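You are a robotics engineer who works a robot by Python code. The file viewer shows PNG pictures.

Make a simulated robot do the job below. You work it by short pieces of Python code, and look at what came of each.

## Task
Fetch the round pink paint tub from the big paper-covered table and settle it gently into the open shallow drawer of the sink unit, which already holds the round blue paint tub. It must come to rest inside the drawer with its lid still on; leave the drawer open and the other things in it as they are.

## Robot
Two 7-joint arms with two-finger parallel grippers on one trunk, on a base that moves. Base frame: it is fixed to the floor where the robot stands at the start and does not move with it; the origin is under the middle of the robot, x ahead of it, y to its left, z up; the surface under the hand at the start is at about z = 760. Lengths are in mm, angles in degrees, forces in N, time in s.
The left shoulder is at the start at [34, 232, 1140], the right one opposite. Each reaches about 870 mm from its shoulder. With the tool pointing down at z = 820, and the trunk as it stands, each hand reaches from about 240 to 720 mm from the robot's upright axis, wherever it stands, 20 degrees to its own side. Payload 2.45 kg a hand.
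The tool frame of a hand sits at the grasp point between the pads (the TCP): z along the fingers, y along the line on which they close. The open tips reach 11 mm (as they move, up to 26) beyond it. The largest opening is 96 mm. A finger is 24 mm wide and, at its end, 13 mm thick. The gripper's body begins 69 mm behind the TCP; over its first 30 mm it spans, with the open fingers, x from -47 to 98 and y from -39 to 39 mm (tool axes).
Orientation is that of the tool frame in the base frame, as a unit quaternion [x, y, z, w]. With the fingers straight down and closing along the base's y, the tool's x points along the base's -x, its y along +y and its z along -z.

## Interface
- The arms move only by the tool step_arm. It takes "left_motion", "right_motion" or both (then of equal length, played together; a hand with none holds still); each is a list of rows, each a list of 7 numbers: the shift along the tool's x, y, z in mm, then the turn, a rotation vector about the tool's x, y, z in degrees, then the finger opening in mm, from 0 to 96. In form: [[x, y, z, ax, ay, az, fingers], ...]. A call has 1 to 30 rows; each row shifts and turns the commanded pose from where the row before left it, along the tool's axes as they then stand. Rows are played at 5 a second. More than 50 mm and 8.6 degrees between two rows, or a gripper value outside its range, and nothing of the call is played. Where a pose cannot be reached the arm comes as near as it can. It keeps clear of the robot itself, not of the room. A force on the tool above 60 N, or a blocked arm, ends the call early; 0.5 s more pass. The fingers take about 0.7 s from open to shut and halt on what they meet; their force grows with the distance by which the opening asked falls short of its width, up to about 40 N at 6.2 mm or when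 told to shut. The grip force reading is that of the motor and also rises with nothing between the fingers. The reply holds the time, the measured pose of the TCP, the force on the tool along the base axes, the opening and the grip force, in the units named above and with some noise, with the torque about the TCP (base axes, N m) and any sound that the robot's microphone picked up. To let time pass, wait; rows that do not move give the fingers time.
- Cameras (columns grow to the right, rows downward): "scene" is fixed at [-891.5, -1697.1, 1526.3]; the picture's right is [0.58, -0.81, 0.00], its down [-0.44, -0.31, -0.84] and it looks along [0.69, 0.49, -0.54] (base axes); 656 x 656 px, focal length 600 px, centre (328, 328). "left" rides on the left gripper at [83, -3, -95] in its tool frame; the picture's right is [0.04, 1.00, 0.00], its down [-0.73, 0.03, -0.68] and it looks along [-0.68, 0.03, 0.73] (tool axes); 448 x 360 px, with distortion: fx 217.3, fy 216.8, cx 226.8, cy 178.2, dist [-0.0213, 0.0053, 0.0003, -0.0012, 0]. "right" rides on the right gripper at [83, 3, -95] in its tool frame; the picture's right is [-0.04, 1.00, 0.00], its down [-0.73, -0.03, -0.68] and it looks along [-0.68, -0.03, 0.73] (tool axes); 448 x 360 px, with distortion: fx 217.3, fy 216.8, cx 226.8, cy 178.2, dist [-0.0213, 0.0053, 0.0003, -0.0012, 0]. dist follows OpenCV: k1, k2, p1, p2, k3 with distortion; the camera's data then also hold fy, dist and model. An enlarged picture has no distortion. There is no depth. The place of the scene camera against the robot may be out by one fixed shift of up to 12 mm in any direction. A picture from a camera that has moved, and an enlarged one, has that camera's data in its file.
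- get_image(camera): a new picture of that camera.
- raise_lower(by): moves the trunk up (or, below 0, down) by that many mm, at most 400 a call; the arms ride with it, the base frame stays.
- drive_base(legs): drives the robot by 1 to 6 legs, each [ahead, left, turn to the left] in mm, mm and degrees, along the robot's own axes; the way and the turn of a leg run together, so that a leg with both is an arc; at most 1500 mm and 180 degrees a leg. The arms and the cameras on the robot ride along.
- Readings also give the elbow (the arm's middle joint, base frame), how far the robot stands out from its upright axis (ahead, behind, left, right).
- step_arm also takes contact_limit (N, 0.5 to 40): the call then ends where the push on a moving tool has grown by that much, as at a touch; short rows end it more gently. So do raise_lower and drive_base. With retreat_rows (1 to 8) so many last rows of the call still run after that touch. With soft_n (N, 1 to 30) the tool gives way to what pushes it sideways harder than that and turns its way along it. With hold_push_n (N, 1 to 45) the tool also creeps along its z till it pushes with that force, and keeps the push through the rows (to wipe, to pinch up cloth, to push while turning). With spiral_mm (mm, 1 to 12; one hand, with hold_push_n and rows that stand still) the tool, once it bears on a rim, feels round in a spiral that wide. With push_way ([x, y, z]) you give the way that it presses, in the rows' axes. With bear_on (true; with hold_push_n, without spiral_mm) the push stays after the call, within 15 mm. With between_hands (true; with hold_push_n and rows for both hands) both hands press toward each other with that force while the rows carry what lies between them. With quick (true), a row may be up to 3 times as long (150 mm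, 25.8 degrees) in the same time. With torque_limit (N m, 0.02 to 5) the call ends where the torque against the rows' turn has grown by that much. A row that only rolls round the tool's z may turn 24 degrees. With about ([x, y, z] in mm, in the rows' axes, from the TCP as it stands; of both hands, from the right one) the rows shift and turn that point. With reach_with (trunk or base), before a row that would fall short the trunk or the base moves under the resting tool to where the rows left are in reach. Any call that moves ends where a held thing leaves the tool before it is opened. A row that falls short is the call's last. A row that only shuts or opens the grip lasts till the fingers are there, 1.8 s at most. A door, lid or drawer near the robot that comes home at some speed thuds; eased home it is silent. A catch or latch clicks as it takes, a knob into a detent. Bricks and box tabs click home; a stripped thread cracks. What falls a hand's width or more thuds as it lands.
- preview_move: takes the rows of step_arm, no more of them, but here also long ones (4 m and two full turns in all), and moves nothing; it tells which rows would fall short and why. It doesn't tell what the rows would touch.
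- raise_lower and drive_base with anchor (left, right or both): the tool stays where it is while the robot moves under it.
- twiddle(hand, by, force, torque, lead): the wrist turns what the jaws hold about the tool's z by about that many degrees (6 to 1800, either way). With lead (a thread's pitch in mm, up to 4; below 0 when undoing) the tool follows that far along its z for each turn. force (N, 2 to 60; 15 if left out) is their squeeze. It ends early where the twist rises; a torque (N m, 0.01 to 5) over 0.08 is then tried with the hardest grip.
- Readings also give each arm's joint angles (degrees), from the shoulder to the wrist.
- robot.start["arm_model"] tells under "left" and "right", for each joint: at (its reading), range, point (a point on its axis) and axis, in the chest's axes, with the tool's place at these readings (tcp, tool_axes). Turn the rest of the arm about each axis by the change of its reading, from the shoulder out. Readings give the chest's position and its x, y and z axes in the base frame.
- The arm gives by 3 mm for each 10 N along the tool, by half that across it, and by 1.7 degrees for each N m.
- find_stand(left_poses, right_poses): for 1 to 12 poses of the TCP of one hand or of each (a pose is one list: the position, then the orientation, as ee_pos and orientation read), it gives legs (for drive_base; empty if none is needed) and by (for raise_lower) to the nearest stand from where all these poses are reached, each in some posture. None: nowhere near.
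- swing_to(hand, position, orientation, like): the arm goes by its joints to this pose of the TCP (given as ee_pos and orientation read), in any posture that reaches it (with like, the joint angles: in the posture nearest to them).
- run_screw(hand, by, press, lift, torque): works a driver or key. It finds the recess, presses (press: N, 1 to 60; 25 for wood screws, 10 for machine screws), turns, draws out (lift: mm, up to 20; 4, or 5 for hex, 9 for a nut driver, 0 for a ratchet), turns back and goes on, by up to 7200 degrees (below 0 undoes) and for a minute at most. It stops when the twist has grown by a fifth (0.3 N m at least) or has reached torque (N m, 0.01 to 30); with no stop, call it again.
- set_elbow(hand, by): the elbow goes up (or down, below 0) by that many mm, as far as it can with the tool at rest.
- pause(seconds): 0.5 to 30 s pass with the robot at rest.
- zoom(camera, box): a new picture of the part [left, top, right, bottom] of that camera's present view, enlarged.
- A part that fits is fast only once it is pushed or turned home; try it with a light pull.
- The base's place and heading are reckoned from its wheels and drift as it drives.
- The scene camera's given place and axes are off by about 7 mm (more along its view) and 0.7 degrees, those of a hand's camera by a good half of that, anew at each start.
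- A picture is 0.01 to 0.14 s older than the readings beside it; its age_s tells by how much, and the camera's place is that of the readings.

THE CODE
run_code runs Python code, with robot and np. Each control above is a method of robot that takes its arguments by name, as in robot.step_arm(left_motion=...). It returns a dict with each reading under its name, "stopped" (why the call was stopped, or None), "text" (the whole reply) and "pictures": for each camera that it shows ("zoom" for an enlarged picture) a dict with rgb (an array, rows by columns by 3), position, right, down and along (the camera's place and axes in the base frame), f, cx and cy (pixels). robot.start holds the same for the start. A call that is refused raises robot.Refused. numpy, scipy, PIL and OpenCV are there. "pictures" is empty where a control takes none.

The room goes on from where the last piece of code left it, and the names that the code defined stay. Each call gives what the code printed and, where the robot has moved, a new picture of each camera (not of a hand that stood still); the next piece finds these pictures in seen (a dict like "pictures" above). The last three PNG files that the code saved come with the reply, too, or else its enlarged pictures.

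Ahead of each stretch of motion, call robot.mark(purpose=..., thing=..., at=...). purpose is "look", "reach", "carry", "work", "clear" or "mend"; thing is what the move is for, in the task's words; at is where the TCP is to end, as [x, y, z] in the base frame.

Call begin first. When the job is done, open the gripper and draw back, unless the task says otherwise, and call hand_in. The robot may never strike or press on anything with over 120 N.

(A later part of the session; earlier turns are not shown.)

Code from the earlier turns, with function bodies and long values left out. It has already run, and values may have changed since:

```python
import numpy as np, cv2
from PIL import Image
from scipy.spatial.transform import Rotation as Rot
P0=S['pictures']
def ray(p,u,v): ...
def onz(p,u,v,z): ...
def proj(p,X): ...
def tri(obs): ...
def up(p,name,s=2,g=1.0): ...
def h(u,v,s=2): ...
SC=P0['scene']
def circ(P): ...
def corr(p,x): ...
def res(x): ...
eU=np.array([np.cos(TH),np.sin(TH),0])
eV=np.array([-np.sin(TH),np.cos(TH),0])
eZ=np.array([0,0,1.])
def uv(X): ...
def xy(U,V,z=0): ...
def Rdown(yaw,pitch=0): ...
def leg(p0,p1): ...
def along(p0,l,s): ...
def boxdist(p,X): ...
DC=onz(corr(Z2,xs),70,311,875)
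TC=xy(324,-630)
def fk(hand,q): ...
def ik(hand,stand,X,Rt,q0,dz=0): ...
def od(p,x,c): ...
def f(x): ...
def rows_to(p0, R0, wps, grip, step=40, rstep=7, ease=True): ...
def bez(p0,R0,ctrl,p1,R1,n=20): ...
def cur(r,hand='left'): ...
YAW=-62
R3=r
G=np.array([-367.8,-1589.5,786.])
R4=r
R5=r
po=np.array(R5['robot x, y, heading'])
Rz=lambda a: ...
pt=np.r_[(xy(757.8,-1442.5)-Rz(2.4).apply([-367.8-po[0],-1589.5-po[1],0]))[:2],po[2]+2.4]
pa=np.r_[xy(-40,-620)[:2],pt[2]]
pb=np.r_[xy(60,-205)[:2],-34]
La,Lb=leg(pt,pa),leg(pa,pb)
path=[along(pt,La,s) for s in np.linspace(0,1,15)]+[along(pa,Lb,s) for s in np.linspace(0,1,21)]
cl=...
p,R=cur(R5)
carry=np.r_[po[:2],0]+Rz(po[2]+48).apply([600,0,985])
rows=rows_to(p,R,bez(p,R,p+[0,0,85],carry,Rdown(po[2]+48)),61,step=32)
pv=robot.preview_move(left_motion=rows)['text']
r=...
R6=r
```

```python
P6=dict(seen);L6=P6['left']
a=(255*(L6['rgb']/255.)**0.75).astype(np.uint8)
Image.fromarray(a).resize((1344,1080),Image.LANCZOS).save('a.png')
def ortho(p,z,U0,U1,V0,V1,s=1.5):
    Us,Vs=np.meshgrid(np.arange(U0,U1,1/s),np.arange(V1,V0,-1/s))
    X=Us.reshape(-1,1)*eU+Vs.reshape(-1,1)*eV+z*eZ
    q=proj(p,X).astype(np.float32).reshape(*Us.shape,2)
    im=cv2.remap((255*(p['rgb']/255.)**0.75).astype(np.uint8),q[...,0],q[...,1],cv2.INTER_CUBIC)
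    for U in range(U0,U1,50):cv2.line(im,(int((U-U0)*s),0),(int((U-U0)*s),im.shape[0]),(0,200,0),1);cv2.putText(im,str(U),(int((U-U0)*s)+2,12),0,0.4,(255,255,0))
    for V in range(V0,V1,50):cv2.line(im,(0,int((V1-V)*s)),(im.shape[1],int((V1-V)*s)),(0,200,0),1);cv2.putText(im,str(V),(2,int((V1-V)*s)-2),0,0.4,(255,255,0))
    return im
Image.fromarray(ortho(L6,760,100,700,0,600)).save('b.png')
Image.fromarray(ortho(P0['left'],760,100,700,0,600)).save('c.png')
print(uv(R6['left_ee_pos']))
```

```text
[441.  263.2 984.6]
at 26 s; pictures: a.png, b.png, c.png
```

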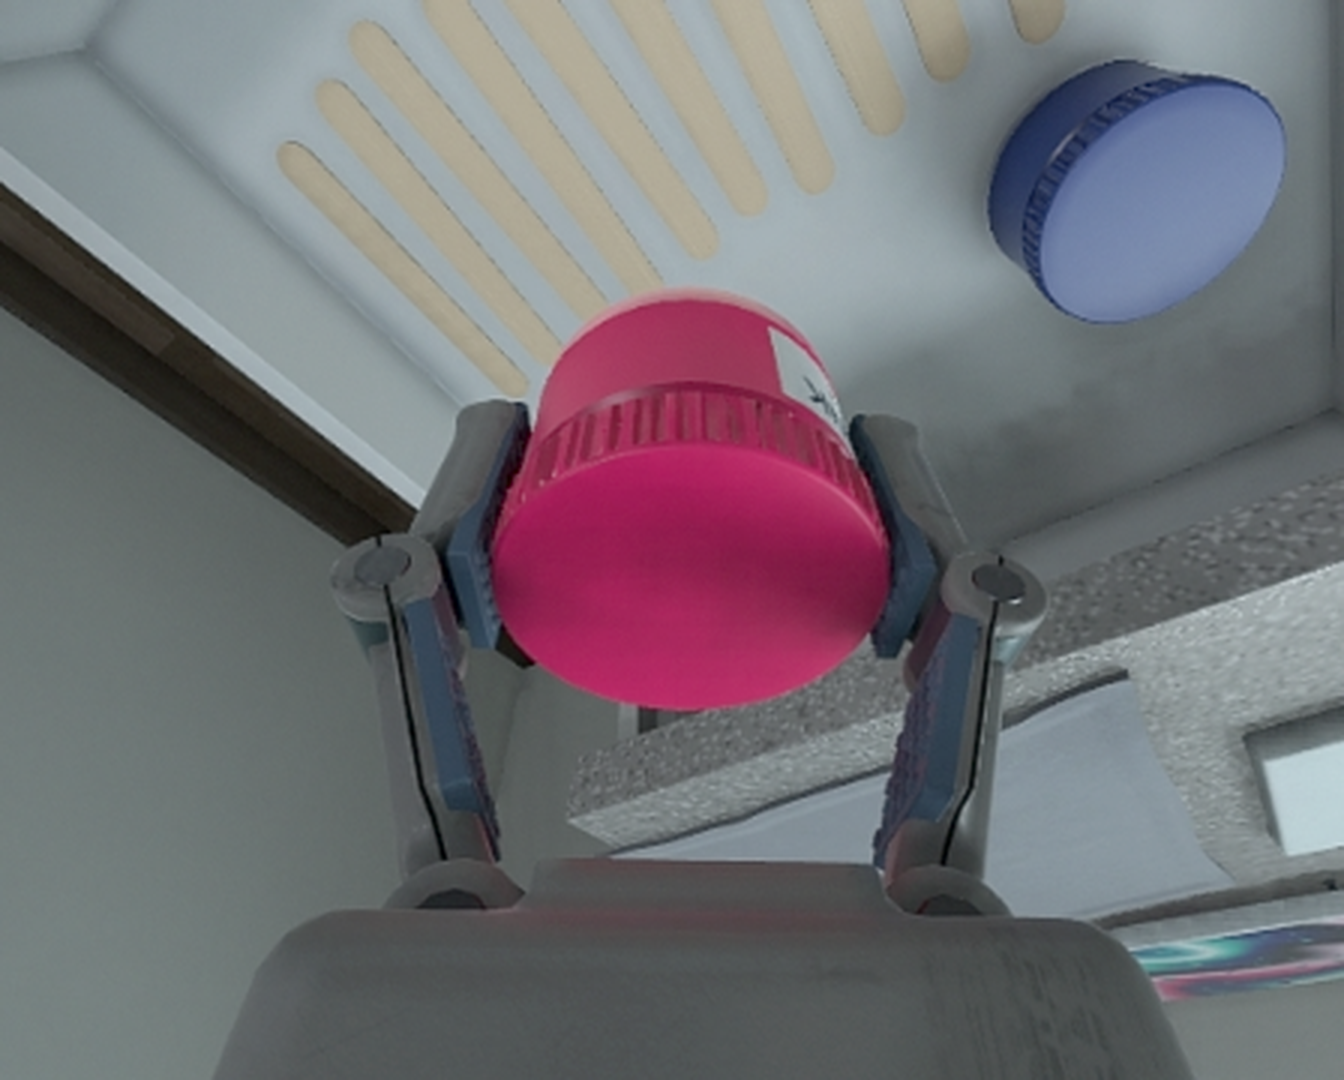

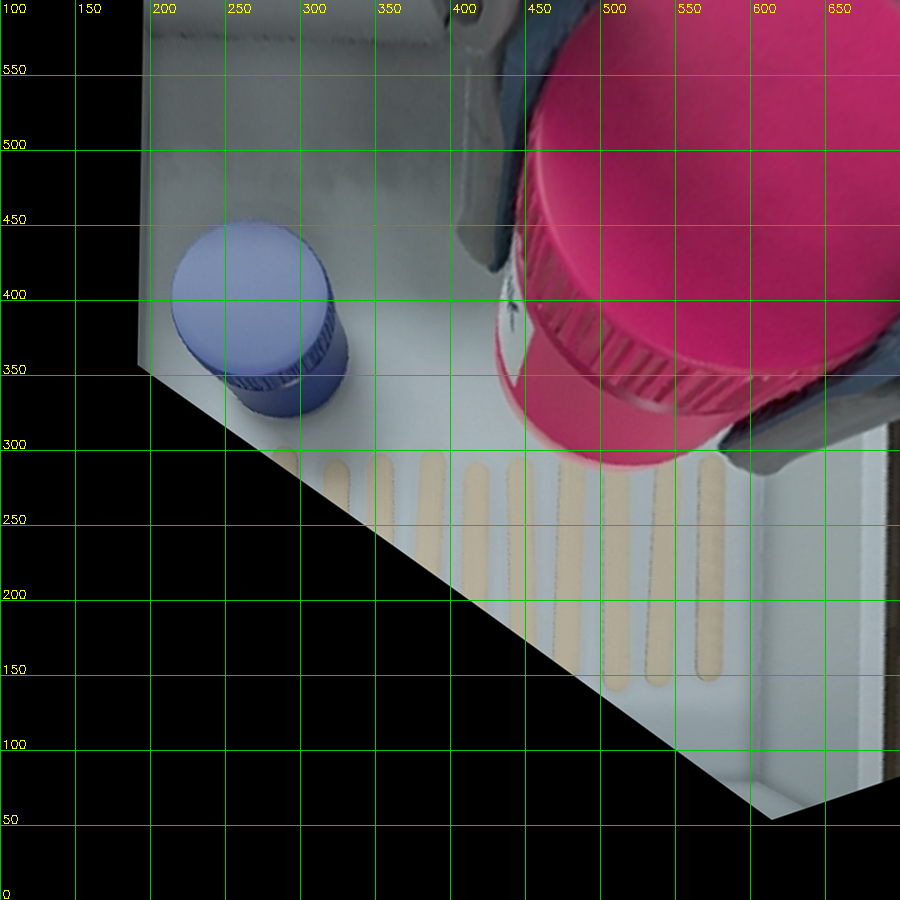

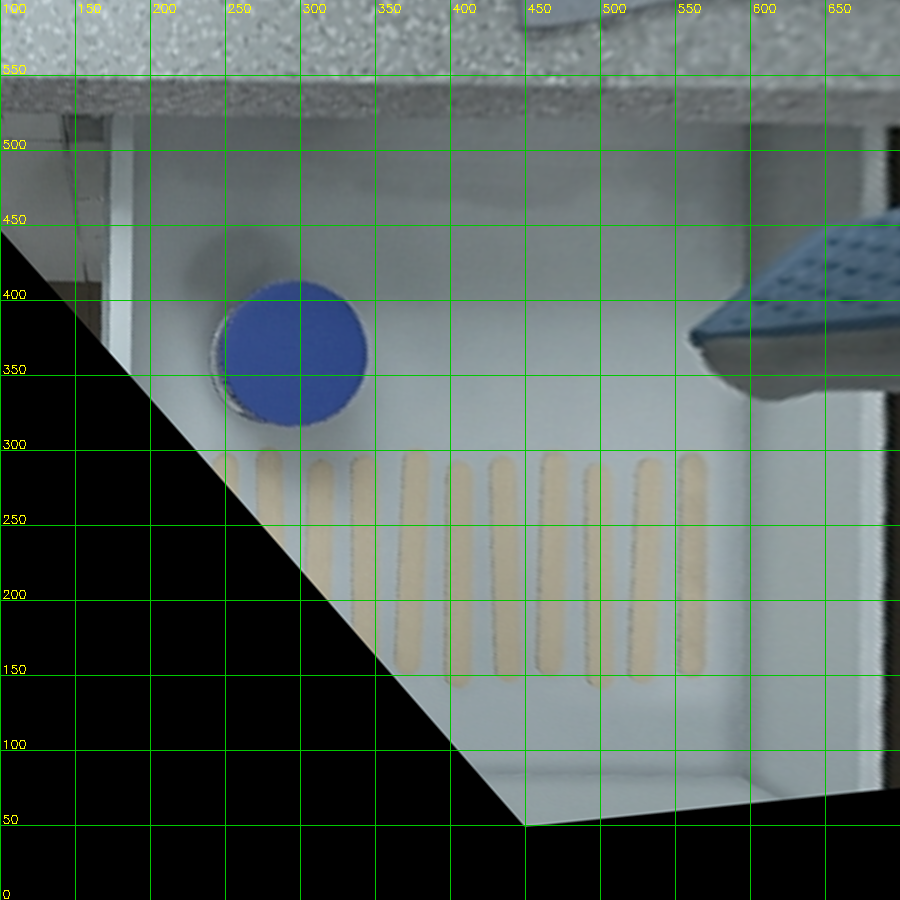

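```python
print('counter edge',uv(onz(L6,*h(568,820,3),920)),uv(onz(L6,*h(1340,570,3),920)))
p,R=cur(R6);T=xy(455,366,793);YP=15
wps=bez(p,R,np.r_[T[:2],985],np.r_[T[:2],885],Rdown(YP))+[(np.r_[T[:2],810],Rdown(YP))]
rows=rows_to(p,R,wps,61,step=24)
pv=robot.preview_move(left_motion=rows+[[0,0,30,0,0,0,61]])['text'];print(pv,T)
assert 'every row' in pv
robot.mark(purpose='carry',thing='round pink paint tub',at=T.tolist())
r=robot.step_arm(left_motion=rows);print(r['stopped'],uv(r['left_ee_pos']),r['left_ft_force'])
if r['stopped'] is None and np.linalg.norm(r['left_ft_force'])<3:
    r=robot.step_arm(left_motion=[[0,0,d,0,0,0,61] for d in [3,3,3]+[1.5]*14],contact_limit=2.5)
print(r['text']);R7=r
```

```text
counter edge [661.6 458.6 920. ] [295.1 471.4 920. ]
every row is in reach [583.922  -3.944 793.   ]
None [454.6 365.7 811. ] [-0.8, -0.4, -1.3]
t: 32.3
left_ee_pos: [583.8, -2.7, 794.9]
left_orientation: [-0.129, 0.992, -0.001, 0.001]
left_ft_force: [0.3, -1.3, 0.9]
left_torque: [-0.01, -0.01, 0.01]
left_gripper_width: 64.9
left_grasp_force: 23.1
left_joint angles: [87.1, 80.1, -104.7, 89.0, -91.2, 68.2, -120.8]
left_elbow: [346.3, 180.1, 1122.2]
right_ee_pos: [181.0, -584.6, 1167.7]
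right_orientation: [0.301, 0.954, 0.0, -0.002]
right_ft_force: [0.2, -0.3, 0.5]
right_torque: [0.02, 0.01, 0.03]
right_gripper_width: 96.1
right_grasp_force: 0.1
right_joint angles: [110.4, 37.8, -69.9, 103.3, -68.7, 115.3, -107.3]
right_elbow: [-65.3, -733.6, 1232.2]
left joints allow a turn about the tool's z of: [50.0, -290.0]
trunk travel left (down, up): [-308.0, 259.0]
robot x, y, heading: [-75.6, -211.9, -35.3]
stands out: [471.0, 305.0, 630.0, 493.0]
chest position: [-60.2, -221.1, 1139.2]
chest axes: [[0.8173, -0.5715, -0.0733], [0.5729, 0.8196, -0.0019], [0.0611, -0.0404, 0.9973]]
stopped in row 10 (left hand): the force on the tool changed by as much as was asked; the commanded pose now lies on the row's line, as far along as the tool got
at 32 s; pictures: scene, left
```

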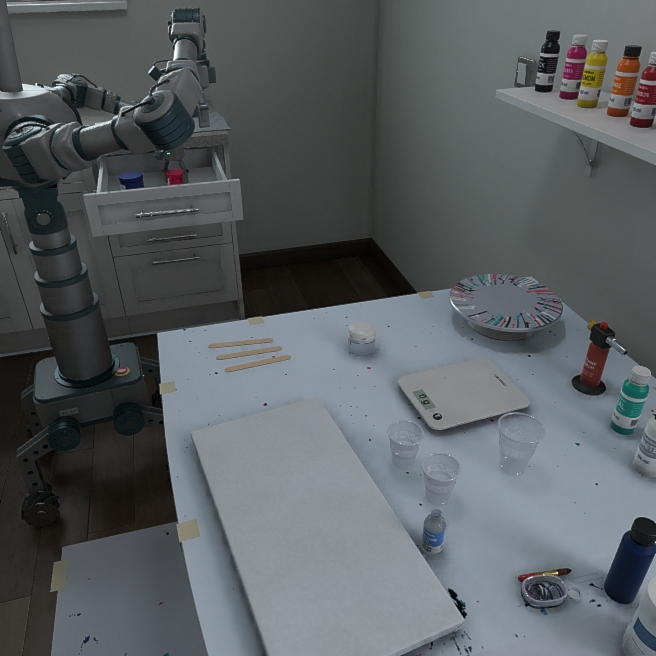

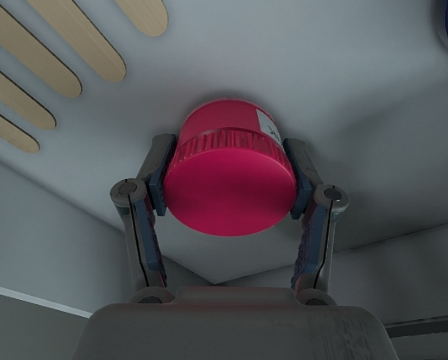

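```python
p,R=cur(R7);E=xy(425,295,1010)
robot.mark(purpose='clear',thing='round pink paint tub',at=E.tolist())
r=robot.step_arm(left_motion=[[0,0,0,0,0,0,72],[0,0,0,0,0,0,90]]);print(r['stopped'],r['left_gripper_width'],r['left_ft_force'])
if r['left_gripper_width']>85:
    a=p+[0,0,70]
    rows=rows_to(p,R,[(a,R)]+bez(a,R,p+[0,0,160],E,R),90,step=30)
    r=robot.step_arm(left_motion=rows)
print(r['text']);R8=r
ZS8=robot.zoom(camera='scene',box=[60,90,280,310])['pictures']['zoom']
ZL8=robot.zoom(camera='left',box=[120,10,420,230])['pictures']['zoom']
sc=robot.get_image(camera='scene')['pictures']['scene']
up(ZS8,'a.png',1,0.8);up(ZL8,'b.png',2,0.8)
Image.fromarray(np.clip(np.abs(sc['rgb'].astype(int)-SC['rgb'].astype(int))*4,0,255).astype(np.uint8)).save('c.png')
```

```text
None 90.1 [0.9, 0.4, -0.7]
t: 36.1
left_ee_pos: [514.9, -40.5, 1010.0]
left_orientation: [-0.129, 0.992, -0.001, 0.001]
left_ft_force: [0.5, 1.5, -0.5]
left_torque: [-0.01, 0.04, 0.02]
left_gripper_width: 90.1
left_grasp_force: 0.0
left_joint angles: [102.8, 86.2, -85.6, 108.9, -85.3, 102.1, -106.9]
left_elbow: [321.0, 205.6, 1147.8]
right_ee_pos: [181.0, -584.5, 1167.8]
right_orientation: [0.301, 0.954, 0.0, -0.002]
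right_ft_force: [-0.5, -0.1, -0.6]
right_torque: [0.01, 0.01, -0.05]
right_gripper_width: 96.1
right_grasp_force: 0.1
right_joint angles: [110.4, 37.8, -69.9, 103.2, -68.7, 115.3, -107.4]
right_elbow: [-65.3, -733.6, 1232.2]
left joints allow a turn about the tool's z of: [60.0, -270.0]
trunk travel left (down, up): [-308.0, 259.0]
robot x, y, heading: [-75.6, -211.8, -35.3]
stands out: [471.0, 305.0, 639.0, 493.0]
chest position: [-60.5, -221.1, 1139.2]
chest axes: [[0.8174, -0.5715, -0.0731], [0.5729, 0.8196, -0.0017], [0.0609, -0.0405, 0.9973]]
at 36 s; pictures: scene, left, a.png, b.png, c.png
```

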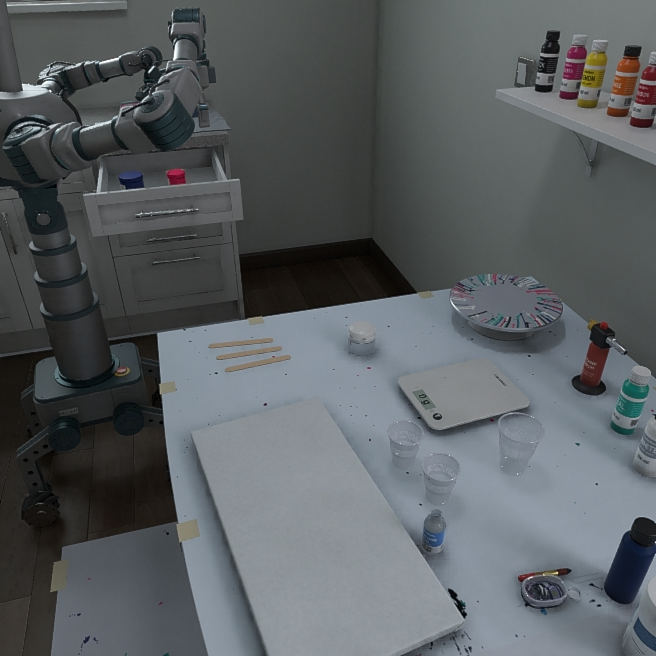

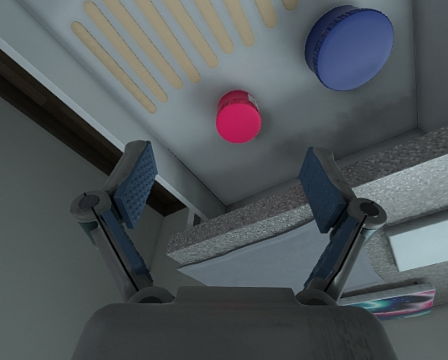

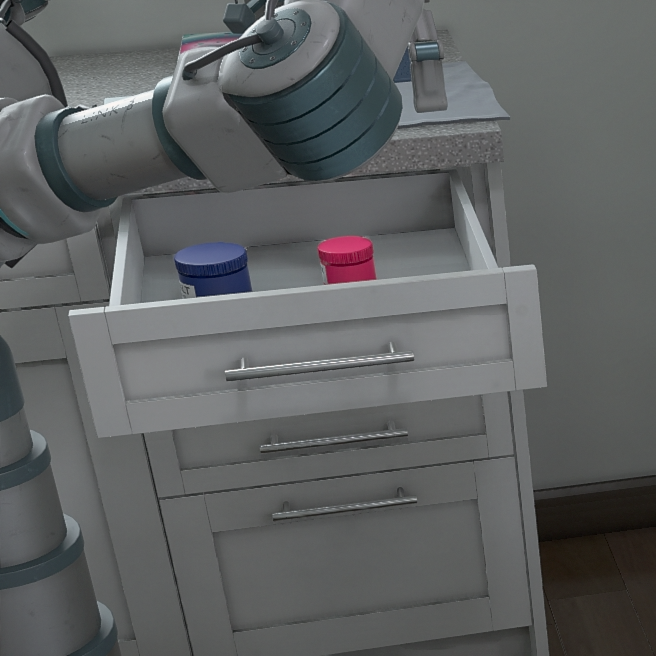

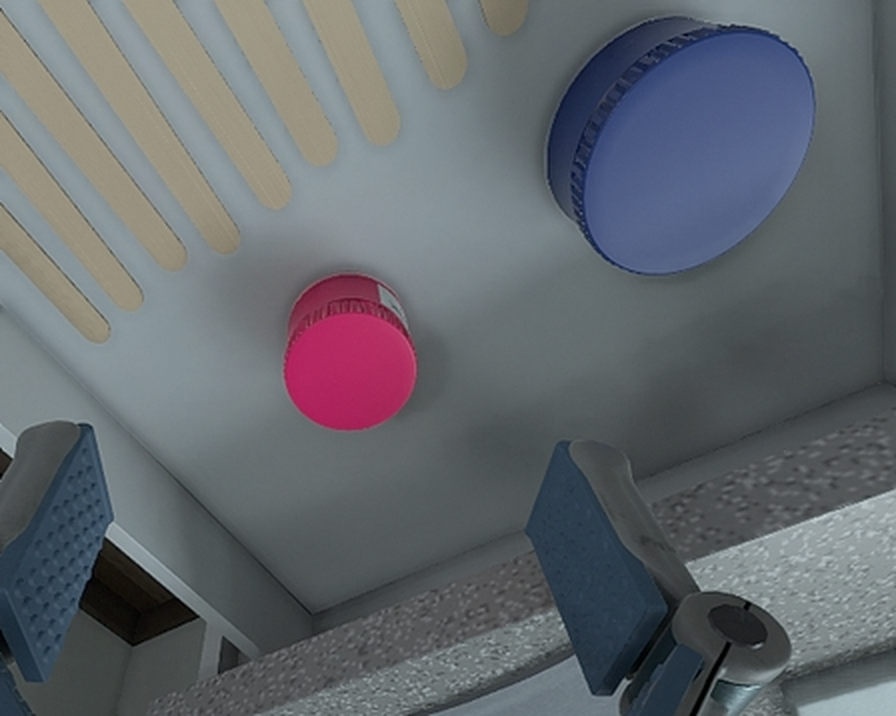

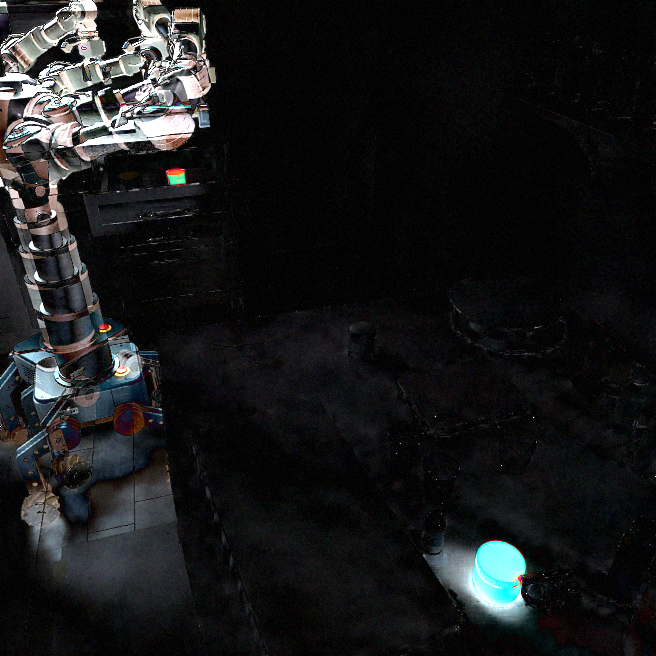

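Request:
hand_in()

```text
Handed in.
```

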